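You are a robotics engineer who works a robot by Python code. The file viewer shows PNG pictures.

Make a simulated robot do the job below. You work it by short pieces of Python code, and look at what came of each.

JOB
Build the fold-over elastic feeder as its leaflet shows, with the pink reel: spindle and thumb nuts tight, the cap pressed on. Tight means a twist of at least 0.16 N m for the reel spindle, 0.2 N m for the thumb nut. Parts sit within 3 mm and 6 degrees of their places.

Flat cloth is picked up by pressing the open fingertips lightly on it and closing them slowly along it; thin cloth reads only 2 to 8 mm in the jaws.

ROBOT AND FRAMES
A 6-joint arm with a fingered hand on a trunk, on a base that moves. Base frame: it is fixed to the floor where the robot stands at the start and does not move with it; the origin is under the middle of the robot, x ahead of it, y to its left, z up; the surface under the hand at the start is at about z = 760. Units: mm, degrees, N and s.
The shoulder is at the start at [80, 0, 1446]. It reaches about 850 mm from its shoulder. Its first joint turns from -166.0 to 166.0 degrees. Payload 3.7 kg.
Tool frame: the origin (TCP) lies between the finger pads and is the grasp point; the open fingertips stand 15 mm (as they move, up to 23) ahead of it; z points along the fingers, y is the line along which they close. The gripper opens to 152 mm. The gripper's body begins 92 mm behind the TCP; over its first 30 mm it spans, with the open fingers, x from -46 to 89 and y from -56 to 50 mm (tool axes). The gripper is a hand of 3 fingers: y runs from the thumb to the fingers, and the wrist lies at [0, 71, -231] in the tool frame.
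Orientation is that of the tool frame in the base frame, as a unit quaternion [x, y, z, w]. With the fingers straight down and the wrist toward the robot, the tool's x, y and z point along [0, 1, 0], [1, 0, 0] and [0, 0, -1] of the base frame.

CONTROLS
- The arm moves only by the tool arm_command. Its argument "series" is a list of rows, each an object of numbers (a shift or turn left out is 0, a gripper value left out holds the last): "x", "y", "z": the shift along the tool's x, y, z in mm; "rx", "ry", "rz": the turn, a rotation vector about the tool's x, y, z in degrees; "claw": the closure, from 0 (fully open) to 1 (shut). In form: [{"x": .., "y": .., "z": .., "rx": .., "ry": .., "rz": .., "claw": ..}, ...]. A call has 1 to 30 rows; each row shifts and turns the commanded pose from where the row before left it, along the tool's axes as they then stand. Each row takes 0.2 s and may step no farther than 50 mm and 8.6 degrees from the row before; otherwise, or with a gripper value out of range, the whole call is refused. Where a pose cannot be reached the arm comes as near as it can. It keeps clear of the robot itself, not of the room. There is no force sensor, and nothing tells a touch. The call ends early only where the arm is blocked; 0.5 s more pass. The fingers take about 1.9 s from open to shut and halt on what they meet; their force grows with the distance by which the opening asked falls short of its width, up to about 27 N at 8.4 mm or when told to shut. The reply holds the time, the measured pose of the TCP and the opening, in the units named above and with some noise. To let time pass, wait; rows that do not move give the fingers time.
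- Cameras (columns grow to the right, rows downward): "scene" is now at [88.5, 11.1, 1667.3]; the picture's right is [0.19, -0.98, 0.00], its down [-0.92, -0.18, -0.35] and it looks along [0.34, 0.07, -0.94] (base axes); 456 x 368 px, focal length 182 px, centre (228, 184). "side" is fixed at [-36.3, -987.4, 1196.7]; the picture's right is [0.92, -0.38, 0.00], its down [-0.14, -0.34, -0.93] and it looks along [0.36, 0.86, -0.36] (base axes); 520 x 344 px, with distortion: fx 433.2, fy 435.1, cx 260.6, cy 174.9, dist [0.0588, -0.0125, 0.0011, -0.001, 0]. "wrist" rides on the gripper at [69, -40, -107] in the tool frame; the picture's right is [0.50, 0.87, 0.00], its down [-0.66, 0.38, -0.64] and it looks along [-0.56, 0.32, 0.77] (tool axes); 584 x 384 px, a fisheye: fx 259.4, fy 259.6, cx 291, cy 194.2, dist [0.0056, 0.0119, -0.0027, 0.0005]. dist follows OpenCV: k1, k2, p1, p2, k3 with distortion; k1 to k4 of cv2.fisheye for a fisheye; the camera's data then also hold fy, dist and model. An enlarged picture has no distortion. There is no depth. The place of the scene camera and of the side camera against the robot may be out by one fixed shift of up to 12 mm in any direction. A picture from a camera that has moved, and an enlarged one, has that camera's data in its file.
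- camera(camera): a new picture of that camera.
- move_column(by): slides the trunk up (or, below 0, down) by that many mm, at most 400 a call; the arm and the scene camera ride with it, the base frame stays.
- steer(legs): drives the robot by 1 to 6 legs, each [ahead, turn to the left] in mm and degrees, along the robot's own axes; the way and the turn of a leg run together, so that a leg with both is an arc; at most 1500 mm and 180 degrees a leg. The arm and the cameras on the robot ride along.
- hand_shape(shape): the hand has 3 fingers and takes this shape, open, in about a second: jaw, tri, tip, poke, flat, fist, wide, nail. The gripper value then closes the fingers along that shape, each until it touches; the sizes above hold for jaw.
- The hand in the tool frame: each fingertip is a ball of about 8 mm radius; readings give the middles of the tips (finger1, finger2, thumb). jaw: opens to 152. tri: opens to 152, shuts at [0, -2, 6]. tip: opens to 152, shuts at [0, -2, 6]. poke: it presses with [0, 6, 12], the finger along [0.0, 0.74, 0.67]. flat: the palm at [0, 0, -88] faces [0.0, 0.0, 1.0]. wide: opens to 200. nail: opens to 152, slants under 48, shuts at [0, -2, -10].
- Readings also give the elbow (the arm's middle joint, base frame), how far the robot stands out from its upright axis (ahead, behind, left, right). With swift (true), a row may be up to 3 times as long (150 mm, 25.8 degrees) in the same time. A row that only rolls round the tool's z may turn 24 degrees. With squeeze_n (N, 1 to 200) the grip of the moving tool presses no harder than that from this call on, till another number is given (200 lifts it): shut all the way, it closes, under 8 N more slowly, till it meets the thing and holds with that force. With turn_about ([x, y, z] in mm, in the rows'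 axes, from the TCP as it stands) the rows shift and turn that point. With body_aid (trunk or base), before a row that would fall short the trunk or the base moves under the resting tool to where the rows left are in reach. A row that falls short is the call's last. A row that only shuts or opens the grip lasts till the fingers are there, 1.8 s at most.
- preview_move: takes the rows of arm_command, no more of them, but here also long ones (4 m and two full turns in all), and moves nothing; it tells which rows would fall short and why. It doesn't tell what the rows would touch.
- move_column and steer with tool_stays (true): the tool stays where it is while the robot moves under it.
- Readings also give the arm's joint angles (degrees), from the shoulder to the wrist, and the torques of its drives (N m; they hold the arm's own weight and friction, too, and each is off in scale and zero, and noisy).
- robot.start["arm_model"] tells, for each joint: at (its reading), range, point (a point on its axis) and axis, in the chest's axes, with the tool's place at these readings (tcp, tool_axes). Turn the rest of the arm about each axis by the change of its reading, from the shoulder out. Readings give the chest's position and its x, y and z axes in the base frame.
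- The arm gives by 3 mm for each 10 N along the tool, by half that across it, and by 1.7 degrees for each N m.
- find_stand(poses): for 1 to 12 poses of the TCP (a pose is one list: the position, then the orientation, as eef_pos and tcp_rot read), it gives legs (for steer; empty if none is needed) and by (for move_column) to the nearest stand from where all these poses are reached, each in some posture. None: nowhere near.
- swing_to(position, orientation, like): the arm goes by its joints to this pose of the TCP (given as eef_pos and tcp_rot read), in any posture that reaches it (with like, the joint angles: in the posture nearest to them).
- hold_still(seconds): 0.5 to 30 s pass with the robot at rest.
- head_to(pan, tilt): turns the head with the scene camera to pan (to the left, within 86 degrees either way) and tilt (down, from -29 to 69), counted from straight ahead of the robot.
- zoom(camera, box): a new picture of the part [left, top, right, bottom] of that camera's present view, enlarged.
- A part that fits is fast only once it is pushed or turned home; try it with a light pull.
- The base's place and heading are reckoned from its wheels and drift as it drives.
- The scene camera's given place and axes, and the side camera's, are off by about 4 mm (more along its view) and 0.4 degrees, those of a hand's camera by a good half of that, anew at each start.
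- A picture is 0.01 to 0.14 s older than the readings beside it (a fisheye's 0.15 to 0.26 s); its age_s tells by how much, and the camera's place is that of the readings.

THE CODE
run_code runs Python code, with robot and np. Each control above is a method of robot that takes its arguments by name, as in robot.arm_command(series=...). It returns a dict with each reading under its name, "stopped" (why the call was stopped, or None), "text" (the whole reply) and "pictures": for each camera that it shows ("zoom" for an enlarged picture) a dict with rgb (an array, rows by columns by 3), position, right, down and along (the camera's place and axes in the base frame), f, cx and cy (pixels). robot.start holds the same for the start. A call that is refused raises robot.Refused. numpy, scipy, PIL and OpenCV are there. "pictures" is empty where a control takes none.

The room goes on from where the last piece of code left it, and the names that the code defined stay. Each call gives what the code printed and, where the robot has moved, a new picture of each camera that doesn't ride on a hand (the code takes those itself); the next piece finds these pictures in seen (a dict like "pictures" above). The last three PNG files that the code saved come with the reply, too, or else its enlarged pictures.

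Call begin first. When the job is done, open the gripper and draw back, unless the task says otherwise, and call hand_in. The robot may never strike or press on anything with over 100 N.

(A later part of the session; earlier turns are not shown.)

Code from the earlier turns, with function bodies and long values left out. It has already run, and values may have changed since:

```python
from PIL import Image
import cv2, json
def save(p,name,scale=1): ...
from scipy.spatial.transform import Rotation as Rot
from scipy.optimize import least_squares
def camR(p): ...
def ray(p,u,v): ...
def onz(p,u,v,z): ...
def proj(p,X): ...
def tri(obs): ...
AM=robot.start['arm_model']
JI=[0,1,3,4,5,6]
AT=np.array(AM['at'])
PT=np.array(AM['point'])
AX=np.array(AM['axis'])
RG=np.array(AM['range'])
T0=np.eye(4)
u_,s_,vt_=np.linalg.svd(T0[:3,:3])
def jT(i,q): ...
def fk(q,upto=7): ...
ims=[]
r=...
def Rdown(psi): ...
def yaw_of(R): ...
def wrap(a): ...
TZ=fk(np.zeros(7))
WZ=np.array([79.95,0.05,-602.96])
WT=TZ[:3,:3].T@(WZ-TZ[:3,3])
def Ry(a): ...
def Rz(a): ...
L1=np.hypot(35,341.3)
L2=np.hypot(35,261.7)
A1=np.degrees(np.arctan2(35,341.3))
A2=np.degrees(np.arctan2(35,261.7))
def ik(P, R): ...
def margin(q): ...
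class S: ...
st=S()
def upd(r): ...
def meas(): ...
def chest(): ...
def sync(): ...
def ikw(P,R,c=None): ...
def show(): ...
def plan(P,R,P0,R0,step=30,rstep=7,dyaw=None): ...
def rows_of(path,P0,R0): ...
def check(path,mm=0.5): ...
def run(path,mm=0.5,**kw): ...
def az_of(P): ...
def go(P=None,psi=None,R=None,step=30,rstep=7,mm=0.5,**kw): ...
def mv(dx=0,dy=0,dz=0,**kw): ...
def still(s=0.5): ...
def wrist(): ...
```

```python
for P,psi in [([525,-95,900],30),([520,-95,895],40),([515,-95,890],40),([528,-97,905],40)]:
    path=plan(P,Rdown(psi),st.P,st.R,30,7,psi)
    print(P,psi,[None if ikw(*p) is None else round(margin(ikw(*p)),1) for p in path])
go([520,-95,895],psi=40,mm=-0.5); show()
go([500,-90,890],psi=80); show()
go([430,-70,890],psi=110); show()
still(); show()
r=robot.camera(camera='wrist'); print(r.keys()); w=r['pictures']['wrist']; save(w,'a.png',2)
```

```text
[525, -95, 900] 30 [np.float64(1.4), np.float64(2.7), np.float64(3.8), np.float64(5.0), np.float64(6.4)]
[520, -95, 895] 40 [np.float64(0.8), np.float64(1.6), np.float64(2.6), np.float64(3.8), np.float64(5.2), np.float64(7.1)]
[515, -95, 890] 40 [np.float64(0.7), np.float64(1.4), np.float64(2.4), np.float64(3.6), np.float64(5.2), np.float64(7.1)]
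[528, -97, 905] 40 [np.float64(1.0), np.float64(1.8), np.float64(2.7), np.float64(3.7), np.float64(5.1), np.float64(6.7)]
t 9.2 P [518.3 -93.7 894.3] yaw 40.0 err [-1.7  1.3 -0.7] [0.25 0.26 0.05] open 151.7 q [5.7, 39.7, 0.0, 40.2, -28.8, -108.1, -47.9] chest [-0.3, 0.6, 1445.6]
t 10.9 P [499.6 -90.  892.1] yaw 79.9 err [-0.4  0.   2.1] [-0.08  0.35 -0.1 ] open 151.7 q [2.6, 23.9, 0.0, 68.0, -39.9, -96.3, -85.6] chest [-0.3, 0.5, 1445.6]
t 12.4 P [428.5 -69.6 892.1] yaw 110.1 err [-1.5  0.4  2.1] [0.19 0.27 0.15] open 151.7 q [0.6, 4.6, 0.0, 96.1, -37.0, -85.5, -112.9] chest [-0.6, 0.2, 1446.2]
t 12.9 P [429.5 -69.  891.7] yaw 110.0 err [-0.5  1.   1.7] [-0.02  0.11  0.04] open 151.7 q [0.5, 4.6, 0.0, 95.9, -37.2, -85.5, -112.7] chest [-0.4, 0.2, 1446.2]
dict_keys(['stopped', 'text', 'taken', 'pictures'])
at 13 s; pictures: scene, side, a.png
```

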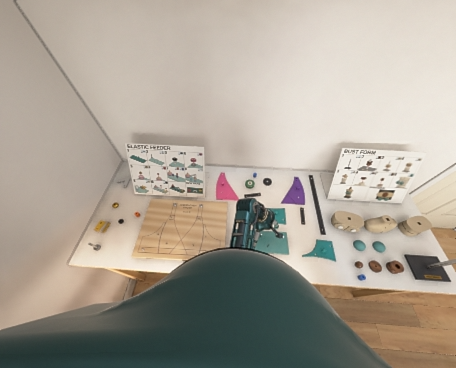

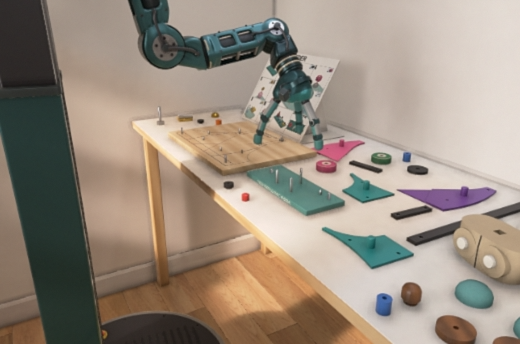

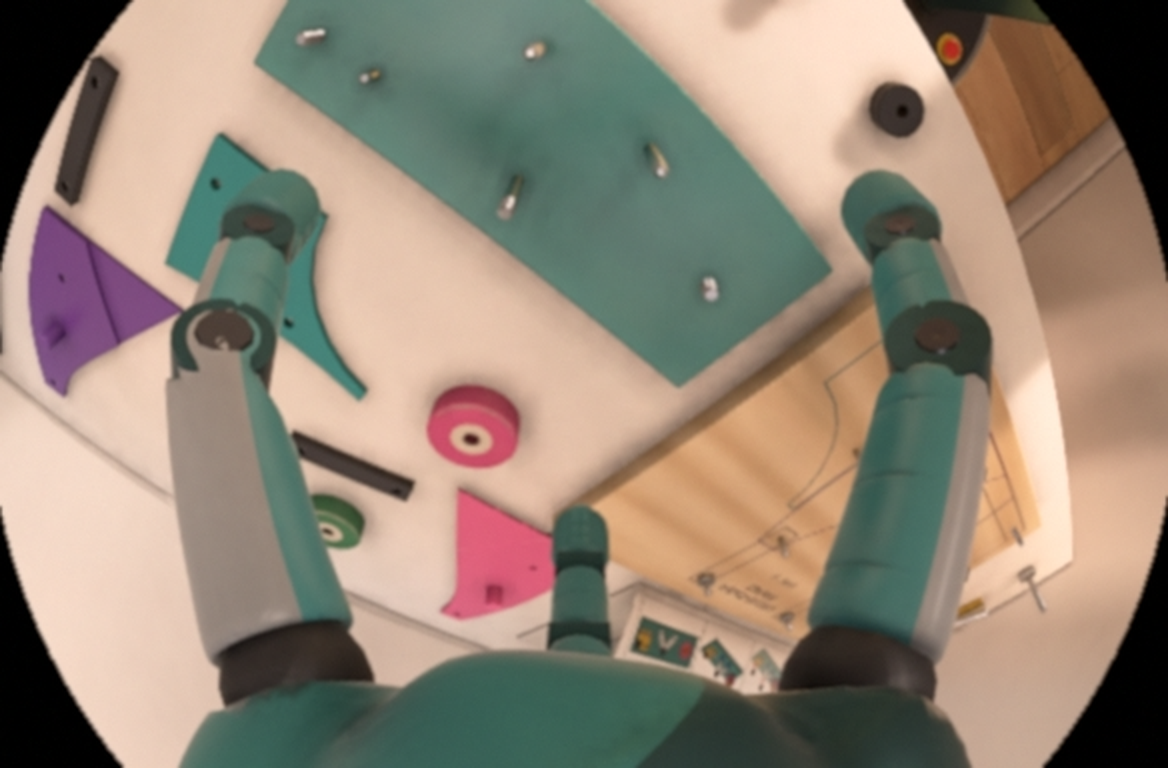

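```python
L=[];L2_=[]
for i in range(8):
    r=still(); L.append(r['eef_pos']+r['joint torques']+r['chest position'])
    w=wrist(); L2_.append(np.r_[w['position'],w['along']*57.3,w['right']*57.3])
print(np.array(L)); print(np.array(L2_))
z=robot.zoom(camera='wrist',box=[230,60,350,180]); print(z['text'],z['taken']); z=z['pictures']['zoom']; print({k:v for k,v in z.items() if k!='rgb'},z['rgb'].shape); save(z,'a.png',2)
z=robot.zoom(camera='wrist',box=[188,182,285,246])['pictures']['zoom']; print({k:v for k,v in z.items() if k!='rgb'},z['rgb'].shape); save(z,'b.png',2)
```

```text
[[ 429.8   -69.    891.6     1.07    7.13   -0.47    4.97   -0.62    0.22    0.1    -0.1     0.1  1446.2 ]
 [ 430.    -69.    891.6     1.01    6.78   -0.36    4.98   -0.61    0.24    0.09    0.9     0.2  1445.9 ]
 [ 429.9   -69.    891.6     0.93    6.8    -0.49    4.96   -0.62    0.24    0.08    0.9     0.2  1445.9 ]
 [ 429.9   -69.    891.6     1.      6.96   -0.53    4.73   -0.63    0.23    0.08    0.8     0.2  1445.9 ]
 [ 429.9   -69.    891.6     0.99    6.94   -0.48    4.82   -0.65    0.24    0.08    0.8     0.2  1445.9 ]
 [ 429.9   -69.    891.6     0.93    7.07   -0.48    4.99   -0.61    0.23    0.09    0.8     0.2  1445.9 ]
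 [ 429.9   -69.    891.6     1.06    6.87   -0.35    4.95   -0.64    0.22    0.08    0.8     0.2  1445.9 ]
 [ 429.9   -69.    891.6     1.07    6.86   -0.43    4.86   -0.63    0.25    0.1     0.8     0.2  1445.9 ]]
[[ 378.1  -131.   1000.3    23.6    28.29  -43.89  -43.95   36.76    0.07]
 [ 378.2  -131.   1000.2    23.6    28.29  -43.89  -43.94   36.77    0.07]
 [ 378.1  -131.   1000.2    23.6    28.29  -43.89  -43.94   36.77    0.08]
 [ 378.1  -131.   1000.2    23.6    28.29  -43.89  -43.94   36.77    0.08]
 [ 378.1  -131.   1000.2    23.6    28.29  -43.89  -43.94   36.77    0.07]
 [ 378.1  -131.   1000.2    23.6    28.29  -43.89  -43.94   36.77    0.07]
 [ 378.1  -131.   1000.2    23.6    28.29  -43.89  -43.94   36.77    0.07]
 [ 378.1  -131.   1000.2    23.6    28.29  -43.89  -43.94   36.77    0.07]]
Traceback (most recent call last):
  File "code9", line 7, in <module>
    z=robot.zoom(camera='wrist',box=[230,60,350,180]); print(z['text'],z['taken']); z=z['pictures']['zoom']; print({k:v for k,v in z.items() if k!='rgb'},z['rgb'].shape); save(z,'a.png',2)
                                                                       ~^^^^^^^^^
KeyError: 'taken'
at 17 s; pictures: scene, side, 046_zoom.png
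```

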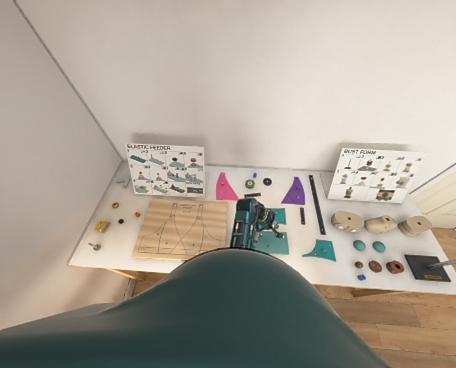

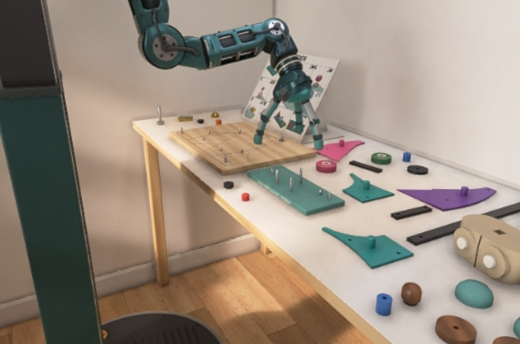

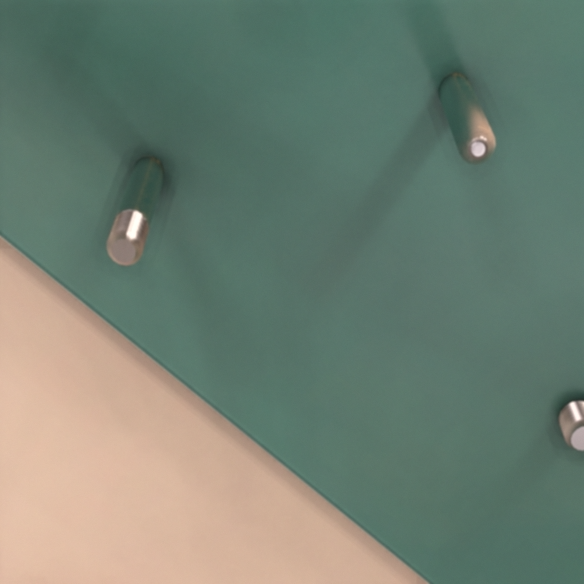

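```python
from PIL import ImageDraw
SIZE={'wrist':(584,384),'side':(520,344),'scene':(456,368)}
def look(X,half=48,cam='wrist',w=None):
    w=w or robot.camera(camera=cam)['pictures'][cam]
    u,v=proj(w,X)[0]; W,H=SIZE[cam]
    if not(0<u<W and 0<v<H): return None
    u=np.clip(u,half,W-half);v=np.clip(v,half,H-half)
    z=robot.zoom(camera=cam,box=[int(round(u-half)),int(round(v-half)),int(round(u+half)),int(round(v+half))])['pictures']['zoom']
    z['w']={k:v for k,v in w.items() if k!='rgb'}; z['cam']=cam
    return z
def ortho(p,C,half=15,res=0.1,A=None):
    # top view at height C[2]; image up = +x, image left = +y
    n=int(2*half/res); g=(np.arange(n)-(n-1)/2)*res
    U,V=np.meshgrid(g,g); X=np.stack([C[0]-V,C[1]-U,np.full_like(U,C[2])],-1).reshape(-1,3)
    q=proj(p,X).reshape(n,n,2).astype(np.float32)
    return cv2.remap(p['rgb'],q[...,0],q[...,1],cv2.INTER_CUBIC)
def sheet(ims,name,cols=4,labels=None,scale=1):
    ims=[Image.fromarray(i) if isinstance(i,np.ndarray) else i for i in ims]
    w=max(i.width for i in ims);h=max(i.height for i in ims); rows=(len(ims)+cols-1)//cols
    o=Image.new('RGB',(w*min(cols,len(ims)),h*rows))
    for k,i in enumerate(ims):
        o.paste(i,(k%cols*w,k//cols*h))
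        if labels: ImageDraw.Draw(o).text((k%cols*w+3,k//cols*h+3),str(labels[k]),fill=(255,255,0))
    if scale!=1:o=o.resize((int(o.width*scale),int(o.height*scale)),Image.LANCZOS)
    o.save(name)
zs=robot.zoom(camera='side',box=[210,140,360,240])['pictures']['zoom']
w=wrist()
tips={}
for n,(a,b) in dict(stud=((711,293),(536,252)),p1=((661,171),(582,258)),p2=((533,52),(705,329)),p3=((505,212),(790,244)),p4=((366,77),(960,433)),p5=((303,39),(1033,457)),pink=((471,439),(1008,202)),nut2=((902,110),(162,373))).items():
    X,e=tri([(w,a[0]/2,a[1]/2),(zs,b[0]/2.5,b[1]/2.5)]); tips[n]=X; print(n,X,np.round(e,1))
z=look(tips['pink']); print({k:v for k,v in z.items() if k!='rgb'},z['rgb'].shape)
```

```text
stud [405.16  -1.96 792.39] [1.7 1.7]
p1 [388.23 -72.07 817.37] [1.6 1.6]
p2 [ 395.85 -133.73  817.22] [0.5 0.5]
p3 [440.58 -97.84 823.44] [0.8 0.8]
p4 [ 452.44 -174.55  793.07] [0.4 0.4]
p5 [ 456.81 -205.16  797.65] [0.3 0.3]
pink [567.1   -6.74 788.45] [0.2 0.2]
nut2 [277.96 -19.95 778.41] [1.8 1.8]
{'position': array([ 378.1, -131. , 1000.2]), 'right': array([-0.77,  0.64,  0.  ]), 'down': array([0.49, 0.59, 0.64]), 'along': array([ 0.41,  0.49, -0.77]), 'f': 1447.9, 'cx': 623.0, 'cy': 140.1, 'age_s': 0.2, 'w': {'position': array([ 378.1, -131. , 1000.2]), 'right': array([-0.77,  0.64,  0.  ]), 'down': array([0.49, 0.59, 0.64]), 'along': array([ 0.41,  0.49, -0.77]), 'f': 259.4, 'cx': 291.0, 'cy': 194.2, 'fy': 259.6, 'dist': array([ 0.01,  0.01, -0.  ,  0.  ]), 'model': 'fisheye', 'age_s': 0.2}, 'cam': 'wrist'} (584, 584, 3)
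at 17 s; pictures: 048_zoom.png, 051_zoom.png
```

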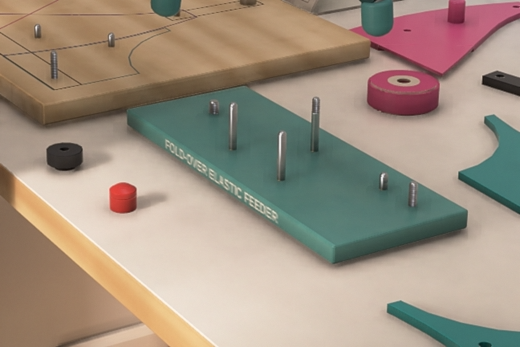

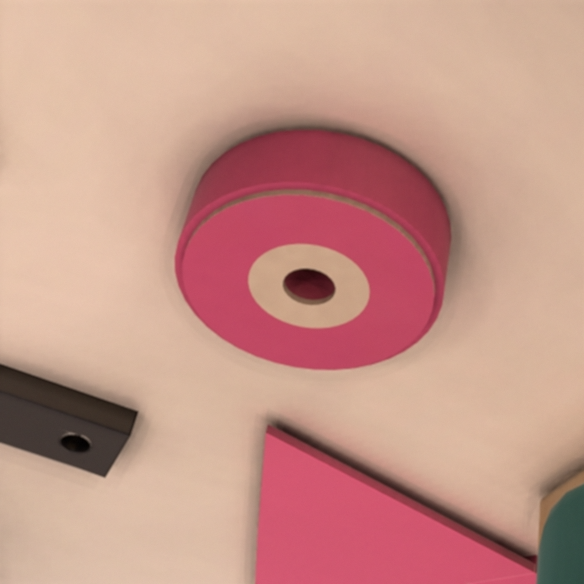

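```python
views=[]
def grab(names,src=tips):
    still(0.6); w=wrist(); d={'w':w,'pose':meas(),'q':st.last['joint angles']}
    for n in names:
        u,v=proj(w,src[n])[0]
        if np.hypot(u-291,v-194)<240 and 8<v<376:
            d[n]=look(src[n],w=w)
    views.append(d); return d
names=list(tips)
for P,psi in [([430,-70,880],110),([430,-140,875],140),([400,-60,880],155),([450,-110,875],75),([490,-50,875],45),([510,-60,875],0),([470,-100,875],-50),([420,-100,875],-90),([400,-120,875],-130),([470,-60,880],-160)]:
    try:
        go(P,psi=psi); grab(names); show()
    except RuntimeError as e: print(e); break
```

```text
t 18.1 P [430.1 -69.4 880.7] yaw 110.0 err [0.1 0.6 0.7] [-0.02  0.11  0.04] open 151.7 q [0.4, 4.5, 0.0, 93.7, -37.4, -83.7, -111.1] chest [0.9, 0.2, 1445.9]
t 20.2 P [ 430.3 -140.   876.1] yaw 140.1 err [0.3 0.  1.1] [0.06 0.15 0.05] open 151.7 q [17.7, 2.0, 0.0, 95.7, -16.2, -61.0, -154.6] chest [0.7, 0.1, 1445.9]
t 21.8 P [400.2 -59.3 881.5] yaw 155.0 err [0.2 0.7 1.5] [-0.19 -0.12 -0.  ] open 151.7 q [6.6, -6.8, 0.0, 106.1, -13.4, -61.5, -159.3] chest [0.7, 0.2, 1445.9]
t 25.2 P [ 449.5 -110.   875.7] yaw 75.2 err [-0.5  0.   0.7] [0.01 0.11 0.18] open 151.7 q [6.1, 15.9, 0.0, 77.1, -39.8, -98.0, -85.3] chest [1.0, 0.1, 1445.9]
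t 27.2 P [487.9 -49.6 876.1] yaw 45.3 err [-2.1  0.4  1.1] [-0.19  0.45  0.33] open 151.7 q [-0.1, 30.4, 0.0, 53.5, -29.5, -111.9, -49.5] chest [1.0, 0.3, 1445.9]
unreachable [510. -60. 875.] yaw -0 q None
at 27 s; pictures: scene, side, 098_zoom.png, 099_zoom.png, 100_zoom.png
```

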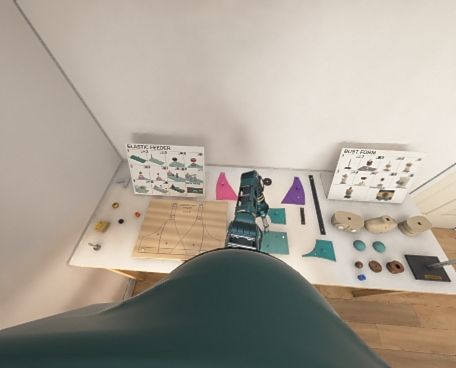

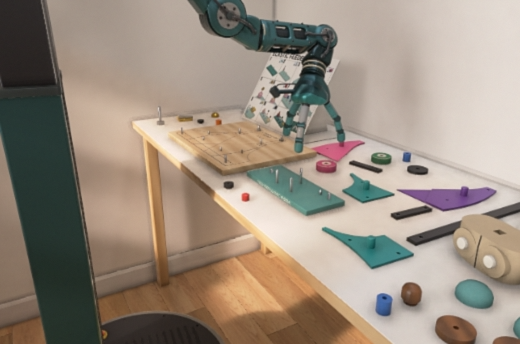

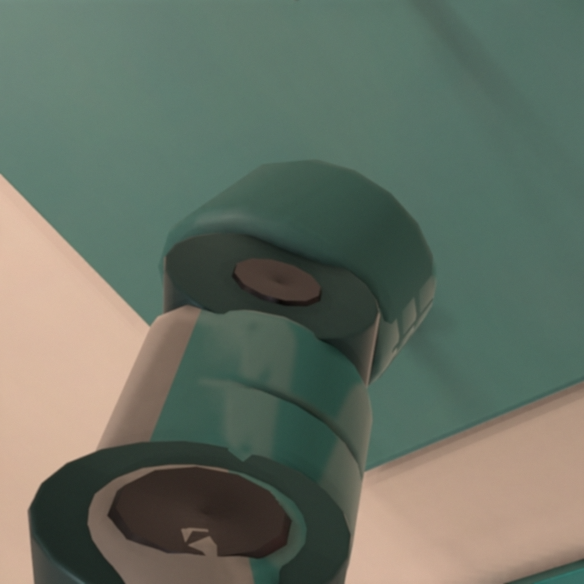

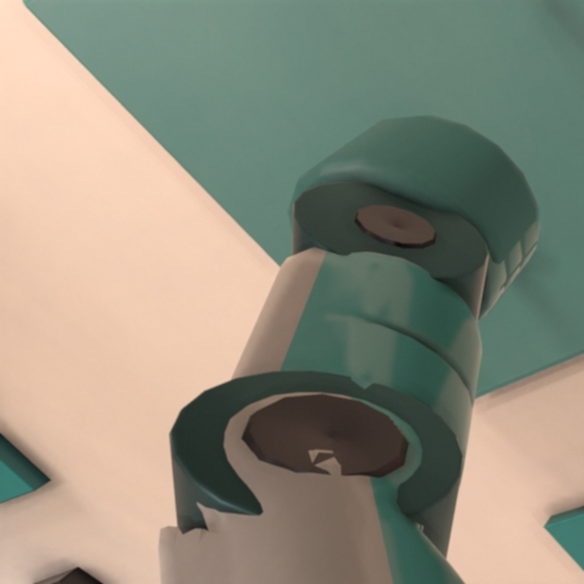

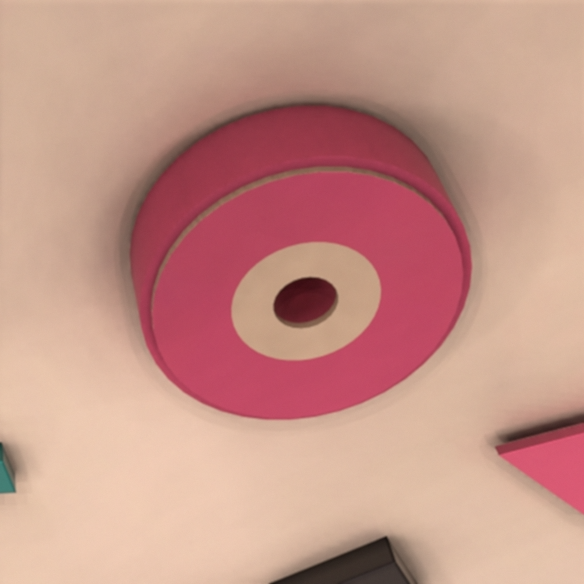

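```python
def fkw(q,c=None):
    cp,cR=c if c is not None else chest(); T=fk(q); return cp+cR@T[:3,3],cR@T[:3,:3]
TIPS=np.array([[73,42,14],[-73,42,14],[0,-84,14],[0,0,20]])
def jpath(P,R,n=None):
    q0=ikw(st.P,st.R);q1=ikw(P,R)
    if q1 is None or margin(q1)<0.5: raise RuntimeError(f'target unreachable {q1}')
    n=10
    while True:
        path=[fkw(q0+(q1-q0)*k/n) for k in range(1,n+1)]; path[-1]=(np.array(P,float),R)
        rows=rows_of(path,st.P,st.R)
        if max(np.linalg.norm([r['x'],r['y'],r['z']]) for r in rows)<35 and max(np.linalg.norm([r['rx'],r['ry'],r['rz']]) for r in rows)<8: break
        n+=2
    low=min((p+TIPS@r.T)[:,2].min() for p,r in path)
    return path,low
go([480,-60,930],psi=60)
path,low=jpath([470,-100,930],Rdown(-70)); print(len(path),low,np.array([p for p,r in path]))
if low>870:
    run(path); show()
    for P,psi in [([470,-100,880],-60),([420,-100,875],-90),([400,-120,875],-130),([470,-60,880],-160),([480,0,875],-120)]:
        try:
            go(P,psi=psi); grab(names); show()
        except RuntimeError as e: print(e); break
for j,grp in enumerate([names[:3],names[3:6],names[6:]]):
    ims=[];lab=[]
    for n in grp:
        for k,d in enumerate(views):
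            h=8 if n not in('pink','nut2') else 16
            ims.append(ortho(d[n],tips[n],h,h/80) if d.get(n) is not None else np.zeros((160,160,3),np.uint8)); lab.append(f'{n} {k}')
    sheet(ims,'abc'[j]+'.png',cols=5,labels=lab,scale=1.25)
```

```text
Traceback (most recent call last):
  File "code12", line 16, in <module>
    go([480,-60,930],psi=60)
    ~~^^^^^^^^^^^^^^^^^^^^^^
  File "code7", line 55, in go
    return run(plan(P,R,st.P,st.R,step,rstep,dy),mm,**kw)
  File "code7", line 41, in run
    check(path,mm)
    ~~~~~^^^^^^^^^
  File "code7", line 37, in check
    if q is None or margin(q)<mm: raise RuntimeError(f'unreachable {P} yaw {yaw_of(R):.0f} q {q}')
                                  ^^^^^^^^^^^^^^^^^^^^^^^^^^^^^^^^^^^^^^^^^^^^^^^^^^^^^^^^^^^^^^^^
RuntimeError: unreachable [483.33 -56.67 911.67] yaw 55 q [  -0.13   25.63    0.     69.59  -35.79 -115.98  -64.97]
at 27 s; pictures: none, as the robot has not moved
```

```python
go([480,-60,880],psi=85); go([470,-60,930],psi=100)
path,low=jpath([470,-100,930],Rdown(-115)); print(len(path),low,np.array([p for p,r in path]))
if low>870:
    run(path); show()
    for P,psi in [([470,-100,880],-90),([470,-100,875],-60),([420,-100,875],-90),([400,-120,875],-130),([470,-60,880],-160),([480,0,875],-120)]:
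        try:
            go(P,psi=psi); grab(names); show()
        except RuntimeError as e: print(e); break
for j,grp in enumerate([names[:3],names[3:6],names[6:]]):
    ims=[];lab=[]
    for n in grp:
        for k,d in enumerate(views):
            h=8 if n not in('pink','nut2') else 16
            ims.append(ortho(d[n],tips[n],h,h/80) if d.get(n) is not None else np.zeros((160,160,3),np.uint8)); lab.append(f'{n} {k}')
    sheet(ims,'abc'[j]+'.png',cols=6,labels=lab,scale=1.25)
```

```text
30 879.8969266764973 [[ 480.99  -53.8   927.58]
 [ 491.95  -48.73  926.37]
 [ 502.87  -44.91  926.32]
 [ 513.58  -42.44  927.26]
 [ 523.91  -41.38  929.  ]
 [ 533.69  -41.74  931.35]
 [ 542.77  -43.48  934.1 ]
 [ 551.    -46.57  937.07]
 [ 558.26  -50.88  940.06]
 [ 564.43  -56.28  942.9 ]
 [ 569.4   -62.62  945.45]
 [ 573.12  -69.69  947.56]
 [ 575.52  -77.29  949.14]
 [ 576.59  -85.18  950.1 ]
 [ 576.32  -93.13  950.4 ]
 [ 574.74 -100.91  950.03]
 [ 571.88 -108.27  949.  ]
 [ 567.82 -114.99  947.37]
 [ 562.65 -120.86  945.22]
 [ 556.47 -125.71  942.65]
 [ 549.42 -129.36  939.79]
 [ 541.61 -131.7   936.81]
 [ 533.2  -132.62  933.88]
 [ 524.34 -132.09  931.17]
 [ 515.19 -130.08  928.88]
 [ 505.88 -126.61  927.2 ]
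 [ 496.58 -121.75  926.32]
 [ 487.42 -115.6   926.41]
 [ 478.53 -108.3   927.64]
 [ 470.   -100.    930.  ]]
t 36.5 P [469.7 -99.  931.4] yaw -115.1 err [-0.3  1.   1.4] [ 0.36  0.04 -0.07] open 151.7 q [24.5, 17.0, 0.0, 87.4, 41.1, -100.7, 100.0] chest [0.8, 0.2, 1445.9]
t 38.2 P [470.8 -98.1 880.7] yaw -90.1 err [0.8 1.9 0.7] [ 0.11  0.23 -0.11] open 151.7 q [23.4, 22.7, 0.0, 67.7, 37.8, -105.2, 72.1] chest [1.1, 0.1, 1445.9]
unreachable [ 470. -100.  875.] yaw -60 q [  20.82   29.12    0.     55.57   26.66 -115.16   44.02]
at 38 s; pictures: scene, side, a.png, b.png, c.png
```

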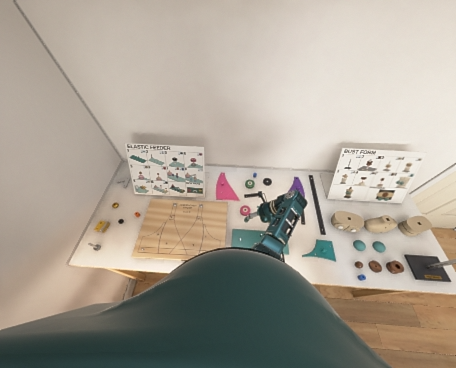

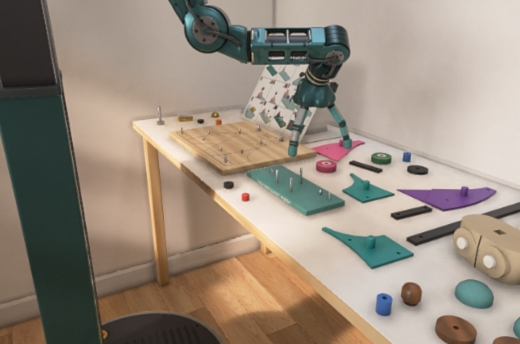

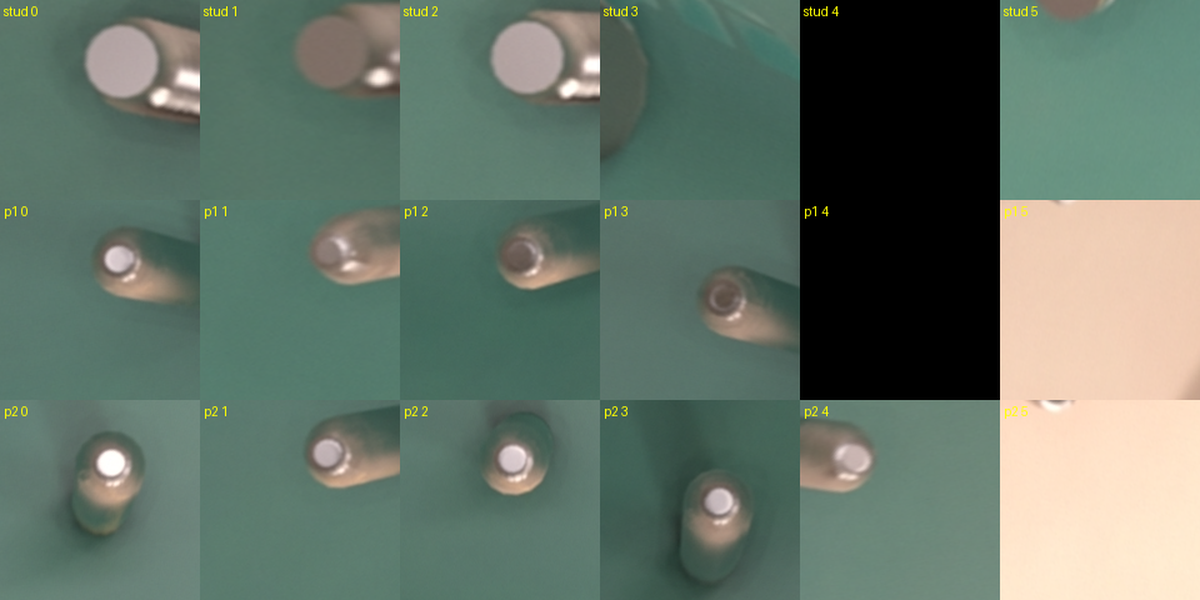

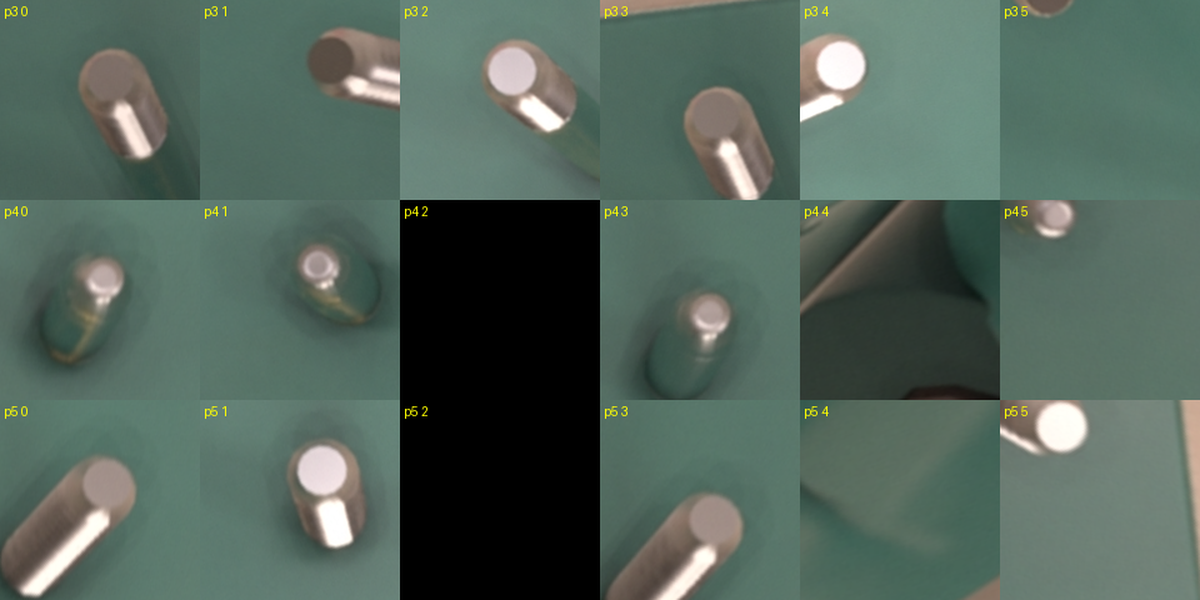

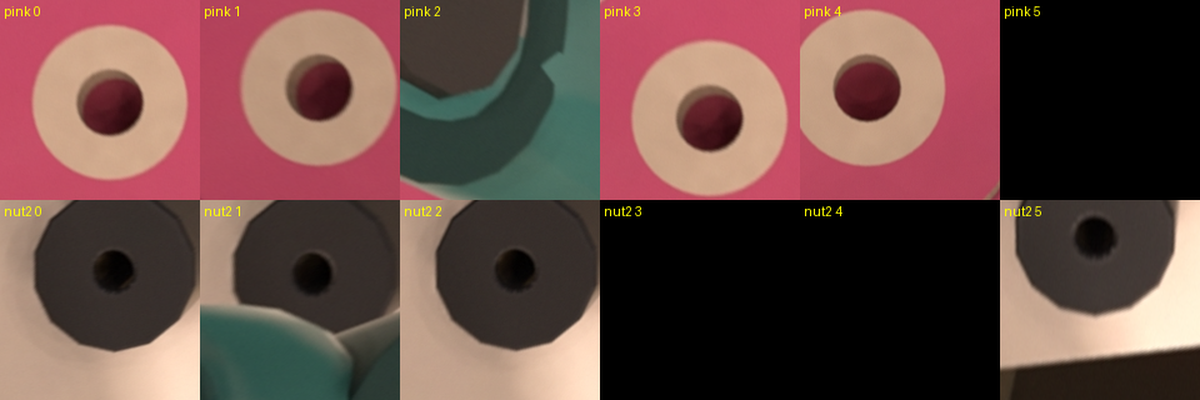

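```python
for P,psi in [([420,-100,875],-100),([400,-120,875],-130),([470,-60,880],-160),([500,0,875],-120),([430,-70,875],-110)]:
    try:
        go(P,psi=psi); grab(names); show()
    except RuntimeError as e: print(e)
for j,grp in enumerate([names[:3],names[3:6],names[6:]]):
    ims=[];lab=[]
    for n in grp:
        for k,d in enumerate(views):
            if k<5: continue
            h=16 if n not in('pink','nut2') else 24
            ims.append(ortho(d[n],tips[n],h,h/100) if d.get(n) is not None else np.zeros((200,200,3),np.uint8)); lab.append(f'{n} {k}')
    sheet(ims,'abc'[j]+'.png',cols=len(views)-5,labels=lab)
```

```text
t 39.8 P [ 420.1 -100.1  874.6] yaw -100.1 err [ 0.1 -0.1 -0.4] [ 0.23 -0.02 -0.1 ] open 151.7 q [27.4, 12.1, 0.0, 82.4, 39.5, -104.7, 79.5] chest [-0.4, -0.8, 1446.7]
t 41.9 P [ 399.5 -118.7  875.8] yaw -130.0 err [-0.5  1.3  0.8] [0.19 0.18 0.01] open 151.7 q [32.4, 4.5, 0.0, 92.6, 39.7, -90.7, 100.4] chest [0.1, 0.5, 1446.9]
t 43.9 P [469.8 -59.4 881.2] yaw -160.0 err [-0.2  0.6  1.2] [ 0.09 -0.07  0.04] open 151.7 q [14.5, 5.9, 0.0, 92.1, 23.7, -65.2, 141.7] chest [0.4, 0.6, 1446.9]
t 46.0 P [501.4   0.9 878.2] yaw -120.1 err [1.4 0.9 3.2] [ 0.33 -0.09 -0.13] open 151.7 q [9.1, 15.9, 0.0, 77.4, 38.0, -79.3, 108.4] chest [0.1, 0.6, 1446.0]
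t 48.0 P [430.5 -68.7 877.4] yaw -110.1 err [0.5 1.3 2.4] [ 0.13  0.09 -0.15] open 151.7 q [22.7, 9.4, 0.0, 86.7, 40.4, -96.4, 92.1] chest [-0.1, 0.5, 1446.0]
at 48 s; pictures: scene, side, a.png, b.png, c.png
```

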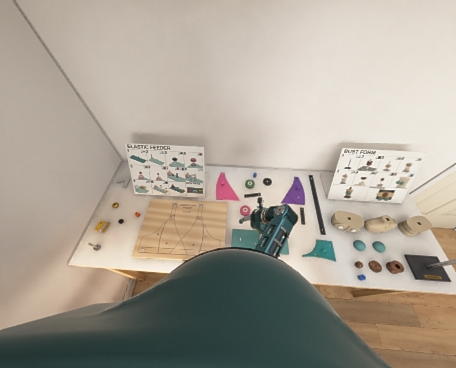

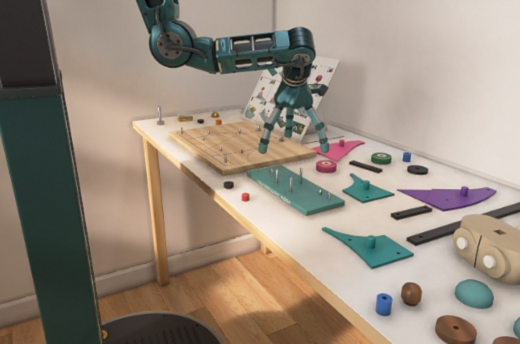

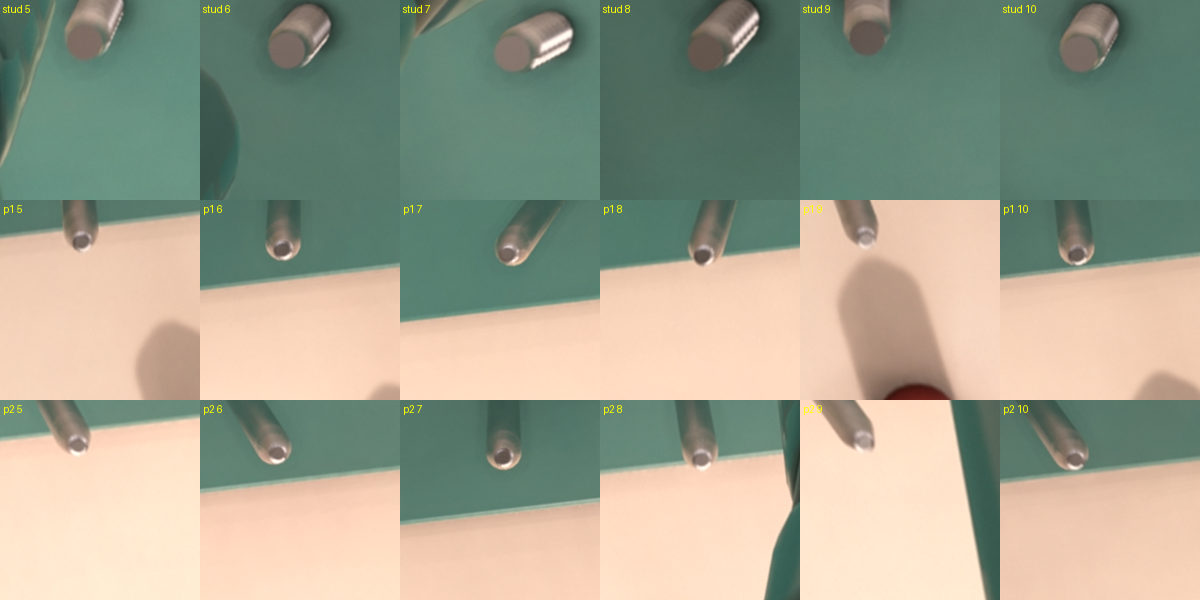

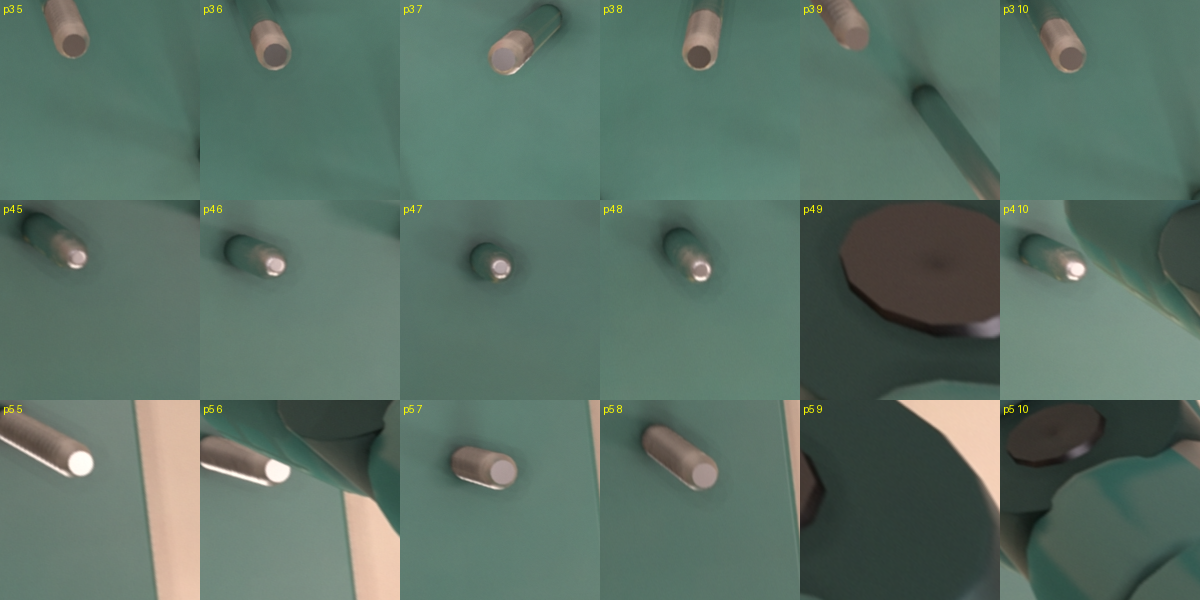

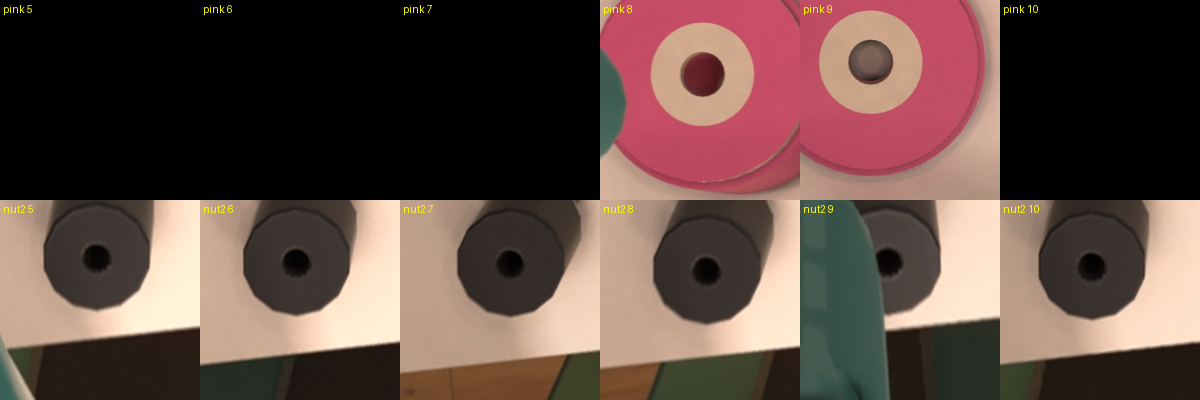

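```python
B1=dict(stud={0:(122,62),1:(131,52),2:(127,57)},p1={0:(119,59),1:(130,52),2:(120,56),3:(125,99)},p2={0:(111,63),1:(128,53),2:(112,59),3:(119,102),4:(53,58)},p3={0:(111,77),1:(131,61),2:(112,70),3:(116,113),4:(41,66)},p4={0:(103,77),1:(117,64),3:(110,115)},p5={0:(107,83),1:(122,70),3:(114,119)},pink={0:(110,102),1:(119,87.5),3:(109.5,118),4:(67,88)},nut2={0:(114,71),1:(112,73),2:(115,70)})
B2=dict(stud={5:(84,39),6:(86,49),7:(112,54),8:(105,52),9:(67,37),10:(78,52)},p1={5:(81,41),6:(82,49),7:(108,54),8:(103,56),9:(66,39),10:(77,55)},p2={5:(78,45),6:(77,53),7:(103,57),8:(101,60),9:(64,42),10:(75,60)},p3={5:(74,45),6:(75,55),7:(103,59),8:(99,57),9:(56,38),10:(71,59)},p4={5:(77,57),6:(74,65),7:(101,68),8:(101,70),10:(75,69)},p5={5:(80,63),6:(77,71),7:(103,72),8:(105,75)},pink={8:(102,74),9:(70.5,62)},nut2={5:(96,58),6:(96,62),7:(110,64),8:(106,70),10:(91,66)})
OBS=[]
for B,(s1,s2) in ((B1,(16,32)),(B2,(32,48))):
    for n,d in B.items():
        s=(s2 if n in('pink','nut2') else s1)/200
        for k,(u,v) in d.items():
            X=tips[n]+[-(v-100)*s,-(u-100)*s,0]; w=views[k]['w']; c=camR(w).T@(X-w['position']); OBS.append((n,k,c/np.linalg.norm(c)))
def fit(joints=False,perview=0):
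    def unpack(x):
        return x[:6],x[6:30].reshape(8,3),x[30:36],x[36:].reshape(-1,6)
    def pose(k,dl,dq,pv):
        w=views[k]['w']; Rc=camR(w); pc=np.array(w['position'])
        if joints:
            q=np.array(views[k]['q']); q2=q.copy(); q2[JI]+=dq; D=fk(q2)@np.linalg.inv(fk(q)); c0=np.array([0,0,1446.])
            pc=D[:3,:3]@(pc-c0)+D[:3,3]+c0; Rc=D[:3,:3]@Rc
        pc=pc+Rc@dl[:3]; Rc=Rc@Rot.from_rotvec(dl[3:],degrees=True).as_matrix()
        if perview: pc=pc+pv[k,:3]; Rc=Rot.from_rotvec(pv[k,3:],degrees=True).as_matrix()@Rc
        return pc,Rc
    def res(x):
        dl,X,dq,pv=unpack(x); ps=[pose(k,dl,dq,pv) for k in range(len(views))]; o=[]
        for n,k,c in OBS:
            pc,Rc=ps[k]; d=Rc@c; Xn=X[names.index(n)]; o+=list((pc+d*(Xn[2]-pc[2])/d[2]-Xn)[:2]/0.15)
        o+=list(dl[:3]/3)+list(dl[3:]/0.4)+list(dq/0.4)+list((pv/[1,1,1,.15,.15,.15]).ravel()/max(perview,1e-3))
        return np.array(o)
    x0=np.r_[np.zeros(6),np.array([tips[n] for n in names]).ravel(),np.zeros(6),np.zeros(6*len(views) if perview else 0)]
    s=least_squares(res,x0); dl,X,dq,pv=unpack(s.x); r=s.fun[:2*len(OBS)].reshape(-1,2)*0.15
    print('delta',dl,'dq',dq,'rms',r.std()); print(dict(zip(names,X)))
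    for k in range(len(views)): print(k,r[[i for i,o in enumerate(OBS) if o[1]==k]].mean(0), pv[k] if perview else '')
    return dl,X,dq,pv
f0=fit(); f1=fit(True); f2=fit(False,1)
```

```text
delta [ 1.33  0.52  1.09 -0.02 -0.17 -0.32] dq [0. 0. 0. 0. 0. 0.] rms 0.8668504721269766
{'stud': array([408.55,   1.94, 785.63]), 'p1': array([390.92, -70.38, 811.13]), 'p2': array([ 398.85, -133.53,  811.17]), 'p3': array([444.42, -95.94, 816.5 ]), 'p4': array([ 455.9 , -174.67,  787.61]), 'p5': array([ 459.88, -206.37,  792.85]), 'pink': array([574.7 ,  -0.84, 779.96]), 'nut2': array([280.73, -19.31, 774.14])}
0 [ 0.98 -0.4 ] 
1 [-0.01  1.43] 
2 [-0.42 -0.16] 
3 [-1.36 -1.25] 
4 [1.46 0.23] 
5 [ 0.67 -0.07] 
6 [0.5  0.67] 
7 [ 0.12 -1.07] 
8 [-1.04 -0.89] 
9 [0.18 0.91] 
10 [-0.59  0.88] 
delta [ 0.96  2.77 -1.18 -0.22 -0.3  -0.18] dq [ 0.    0.51 -0.58  0.18 -0.35 -0.43] rms 0.7614573319110235
{'stud': array([409.23,   2.15, 790.31]), 'p1': array([392.12, -70.17, 815.81]), 'p2': array([ 400.04, -133.19,  815.41]), 'p3': array([445.44, -95.53, 820.43]), 'p4': array([ 457.08, -174.18,  790.89]), 'p5': array([ 461.12, -205.91,  795.97]), 'pink': array([575.8 ,   0.21, 782.93]), 'nut2': array([282.73, -19.95, 780.49])}
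0 [0.72 0.01] 
1 [0.07 1.12] 
2 [-0.18 -0.27] 
3 [-1.29 -0.9 ] 
4 [1.16 0.16] 
5 [-0.18 -0.38] 
6 [0.44 0.55] 
7 [ 0.4  -1.18] 
8 [-0.61 -0.71] 
9 [0.19 0.92] 
10 [-0.31  0.88] 
delta [ 0.82  0.31  0.3  -0.08 -0.07 -0.17] dq [-0.  0.  0. -0.  0.  0.] rms 0.05235908169345116
{'stud': array([408.35,   2.33, 784.97]), 'p1': array([390.9 , -70.4 , 811.19]), 'p2': array([ 398.6 , -133.81,  811.25]), 'p3': array([444.37, -96.14, 816.34]), 'p4': array([ 455.91, -175.19,  787.15]), 'p5': array([ 459.78, -206.95,  792.4 ]), 'pink': array([575.56,  -0.74, 779.02]), 'nut2': array([279.45, -18.71, 773.36])}
0 [ 0. -0.] [-1.16  0.22  0.27  0.03 -0.01 -0.03]
1 [0. 0.] [-0.09 -0.79 -0.91 -0.08  0.04 -0.08]
2 [-0.  0.] [ 0.08 -0.04  0.33  0.04 -0.03 -0.02]
3 [-0.01 -0.  ] [ 1.34  1.06 -0.18  0.   -0.02 -0.06]
4 [0.01 0.  ] [-0.71 -0.46 -0.72 -0.04  0.08 -0.05]
5 [0. 0.] [-0.43 -0.07  0.52  0.03 -0.01  0.01]
6 [0. 0.] [-0.57 -0.36  1.12 -0.05 -0.07  0.04]
7 [ 0. -0.] [-0.19  0.7   0.16  0.05  0.06  0.03]
8 [-0. -0.] [ 1.09  0.7  -0.35  0.1  -0.    0.08]
9 [-0.  0.] [ 0.1  -0.45  0.11 -0.09 -0.07 -0.04]
10 [-0.  0.] [ 0.54 -0.51 -0.34 -0.04  0.08  0.14]
at 48 s; pictures: none, as the robot has not moved
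```

```python
DL=np.array([0.85,0.35,0.3,-0.07,-0.08,-0.18])
FEED=dict(zip(names[:6],f2[1][:6])); PARTS=dict(pink=f2[1][6],nut2=f2[1][7])
def fix(p):
    if p.get('fixed'): return p
    Rc=camR(p); p=dict(p); p['position']=np.array(p['position'])+Rc@DL[:3]; Rc=Rc@Rot.from_rotvec(DL[3:],degrees=True).as_matrix()
    p['right'],p['down'],p['along']=Rc.T; p['fixed']=True; return p
def wrist(): return fix(robot.camera(camera='wrist')['pictures']['wrist'])
def look(X,half=48,cam='wrist',w=None):
    w=w or (wrist() if cam=='wrist' else robot.camera(camera=cam)['pictures'][cam])
    u,v=proj(w,X)[0]; W,H=SIZE[cam]
    if not(0<u<W and 0<v<H): return None
    u=np.clip(u,half,W-half);v=np.clip(v,half,H-half)
    z=robot.zoom(camera=cam,box=[int(round(u-half)),int(round(v-half)),int(round(u+half)),int(round(v+half))])['pictures']['zoom']
    return fix(z) if cam=='wrist' else z
go([430,-70,930],psi=-120); still()
w=wrist(); save(w,'a.png',2)
sd=robot.camera(camera='side')['pictures']['side']; save(sd,'b.png',2)
print('leg',onz(sd,163,285,0),onz(sd,133,123,760),onz(sd,270,252,0))
```

```text
leg [193.39 740.53   0.  ] [140.03 763.08 760.  ] [760.51 811.13   0.  ]
at 49 s; pictures: scene, side, a.png, b.png
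```

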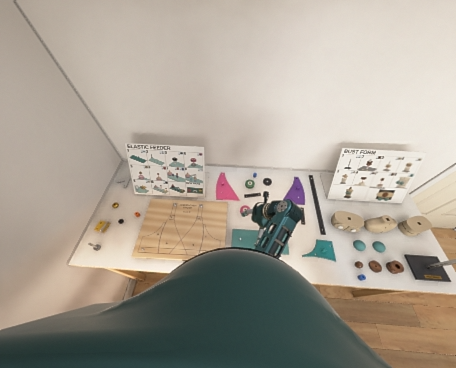

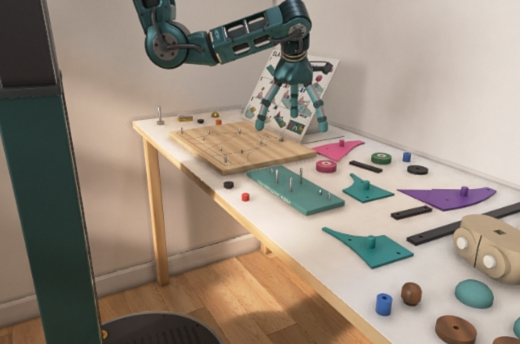

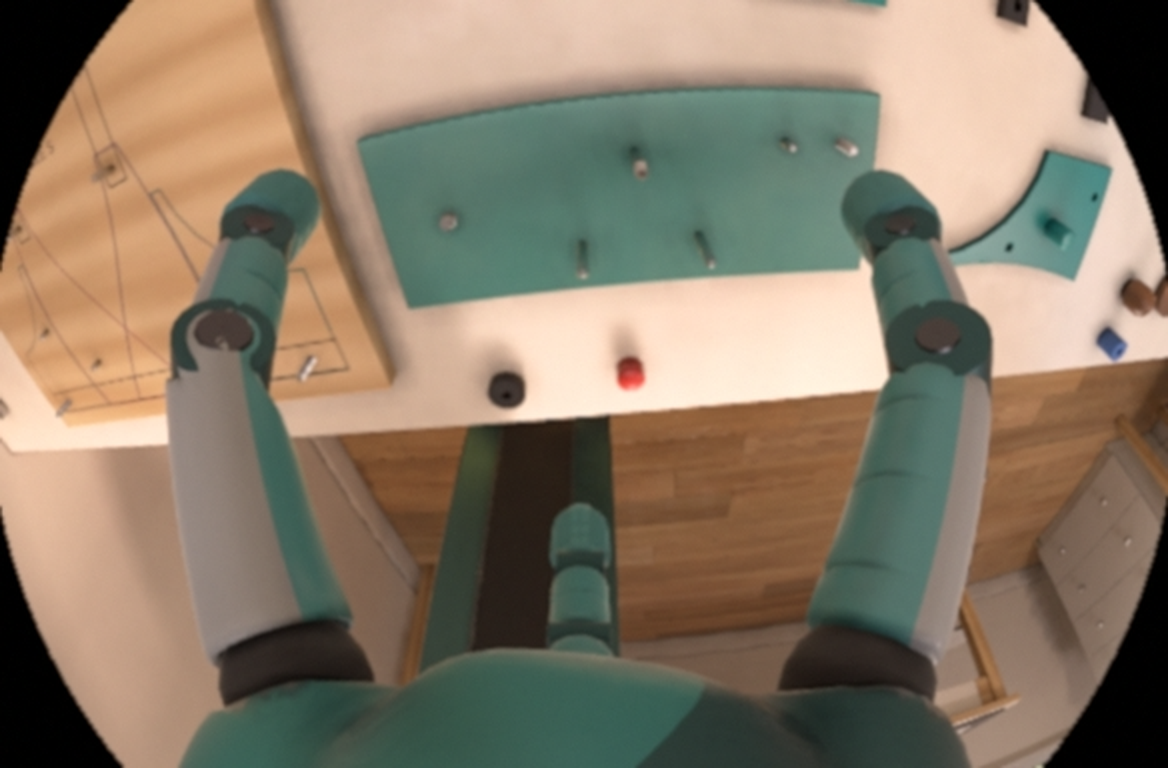

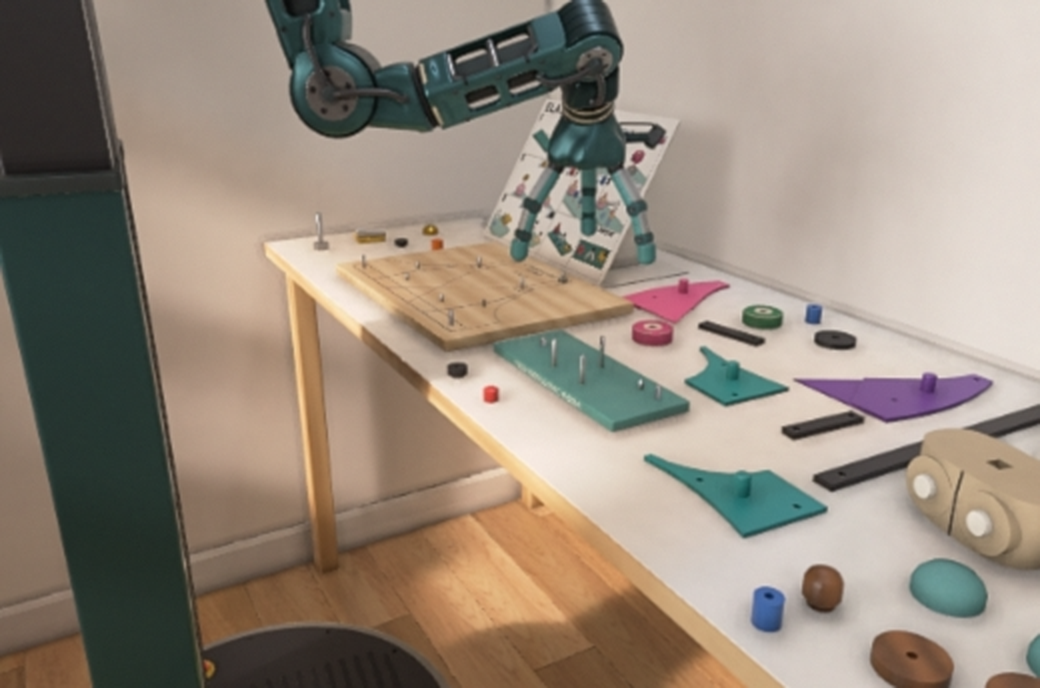

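```python
def line2(p,u,v): d=ray(p,u,v); return np.array(p['position'])[:2],d[:2]/np.linalg.norm(d[:2])
def isect(a,b): t=np.linalg.solve(np.array([a[1],-b[1]]).T,b[0]-a[0]); return a[0]+t[0]*a[1]
for wu,wv in [(610,420),(618,650),(470,425),(425,660),(502,425),(575,420)]:
    print([isect(line2(w,wu/2,wv/2),line2(sd,u/2,v/2)) for u,v in [(133,200),(203,640),(125,200),(100,20)]])
print('edge',[onz(w,u/2,v/2,759) for u,v in [(100,449),(400,431),(700,409),(1000,376)]])
print('base',[onz(sd,u/2,v/2,z) for z in (300,360) for u,v in [(320,623),(440,680),(205,650)]])
print('cap',tri([(w,631/2,376/2),(sd,491/2,389/2)]),'blue2',tri([(w,1118/2,353/2),(sd,768/2,595/2)]))
upd(robot.head_to(pan=55,tilt=45))
sc=robot.camera(camera='scene')['pictures']['scene']
za=look([645,765,765],half=40,cam='scene'); save(za,'a.png',2.5)
zb=look([645,765,900],half=60,cam='side'); save(zb,'b.png',2)
zc=look([330,690,780],half=45,cam='side'); save(zc,'c.png',2)
print(za['rgb'].shape,zb['rgb'].shape)
```

```text
[array([ -59.5 , -114.22]), array([ -59.69, -114.24]), array([ -66.02, -114.72]), array([ -60.6 , -114.31])]
[array([ -59.55, -112.39]), array([ -59.74, -112.4 ]), array([ -66.08, -112.86]), array([ -60.65, -112.47])]
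[array([-65.48, 110.67]), array([-65.72, 110.74]), array([-73.78, 113.29]), array([-66.88, 111.11])]
[array([-65.4 , 107.73]), array([-65.64, 107.81]), array([-73.68, 110.31]), array([-66.79, 108.17])]
[array([-64.08,  57.96]), array([-64.3 ,  58.01]), array([-71.96,  59.73]), array([-65.41,  58.25])]
[array([-60.98, -58.51]), array([-61.18, -58.51]), array([-67.94, -58.36]), array([-62.16, -58.49])]
edge [array([175.41, 496.47, 759.  ]), array([227.7 ,  74.61, 759.  ]), array([ 254.03, -158.05,  759.  ]), array([ 290.46, -434.99,  759.  ])]
base [array([101.69, 172.73, 300.  ]), array([238.02, -18.93, 300.  ]), array([-66.85, 179.43, 300.  ]), array([ 92.46,  95.11, 360.  ]), array([219.67, -83.73, 360.  ]), array([-64.81, 101.36, 360.  ])]
cap (array([ 294.52, -100.76,  776.01]), [3.5104240597364265, 3.510424059736521]) blue2 (array([ 343.17, -554.4 ,  787.48]), [0.22041330446911842, 0.22041330446904664])
(368, 456, 3) (347, 520, 3)
at 51 s; pictures: scene, side, a.png, b.png, c.png
```

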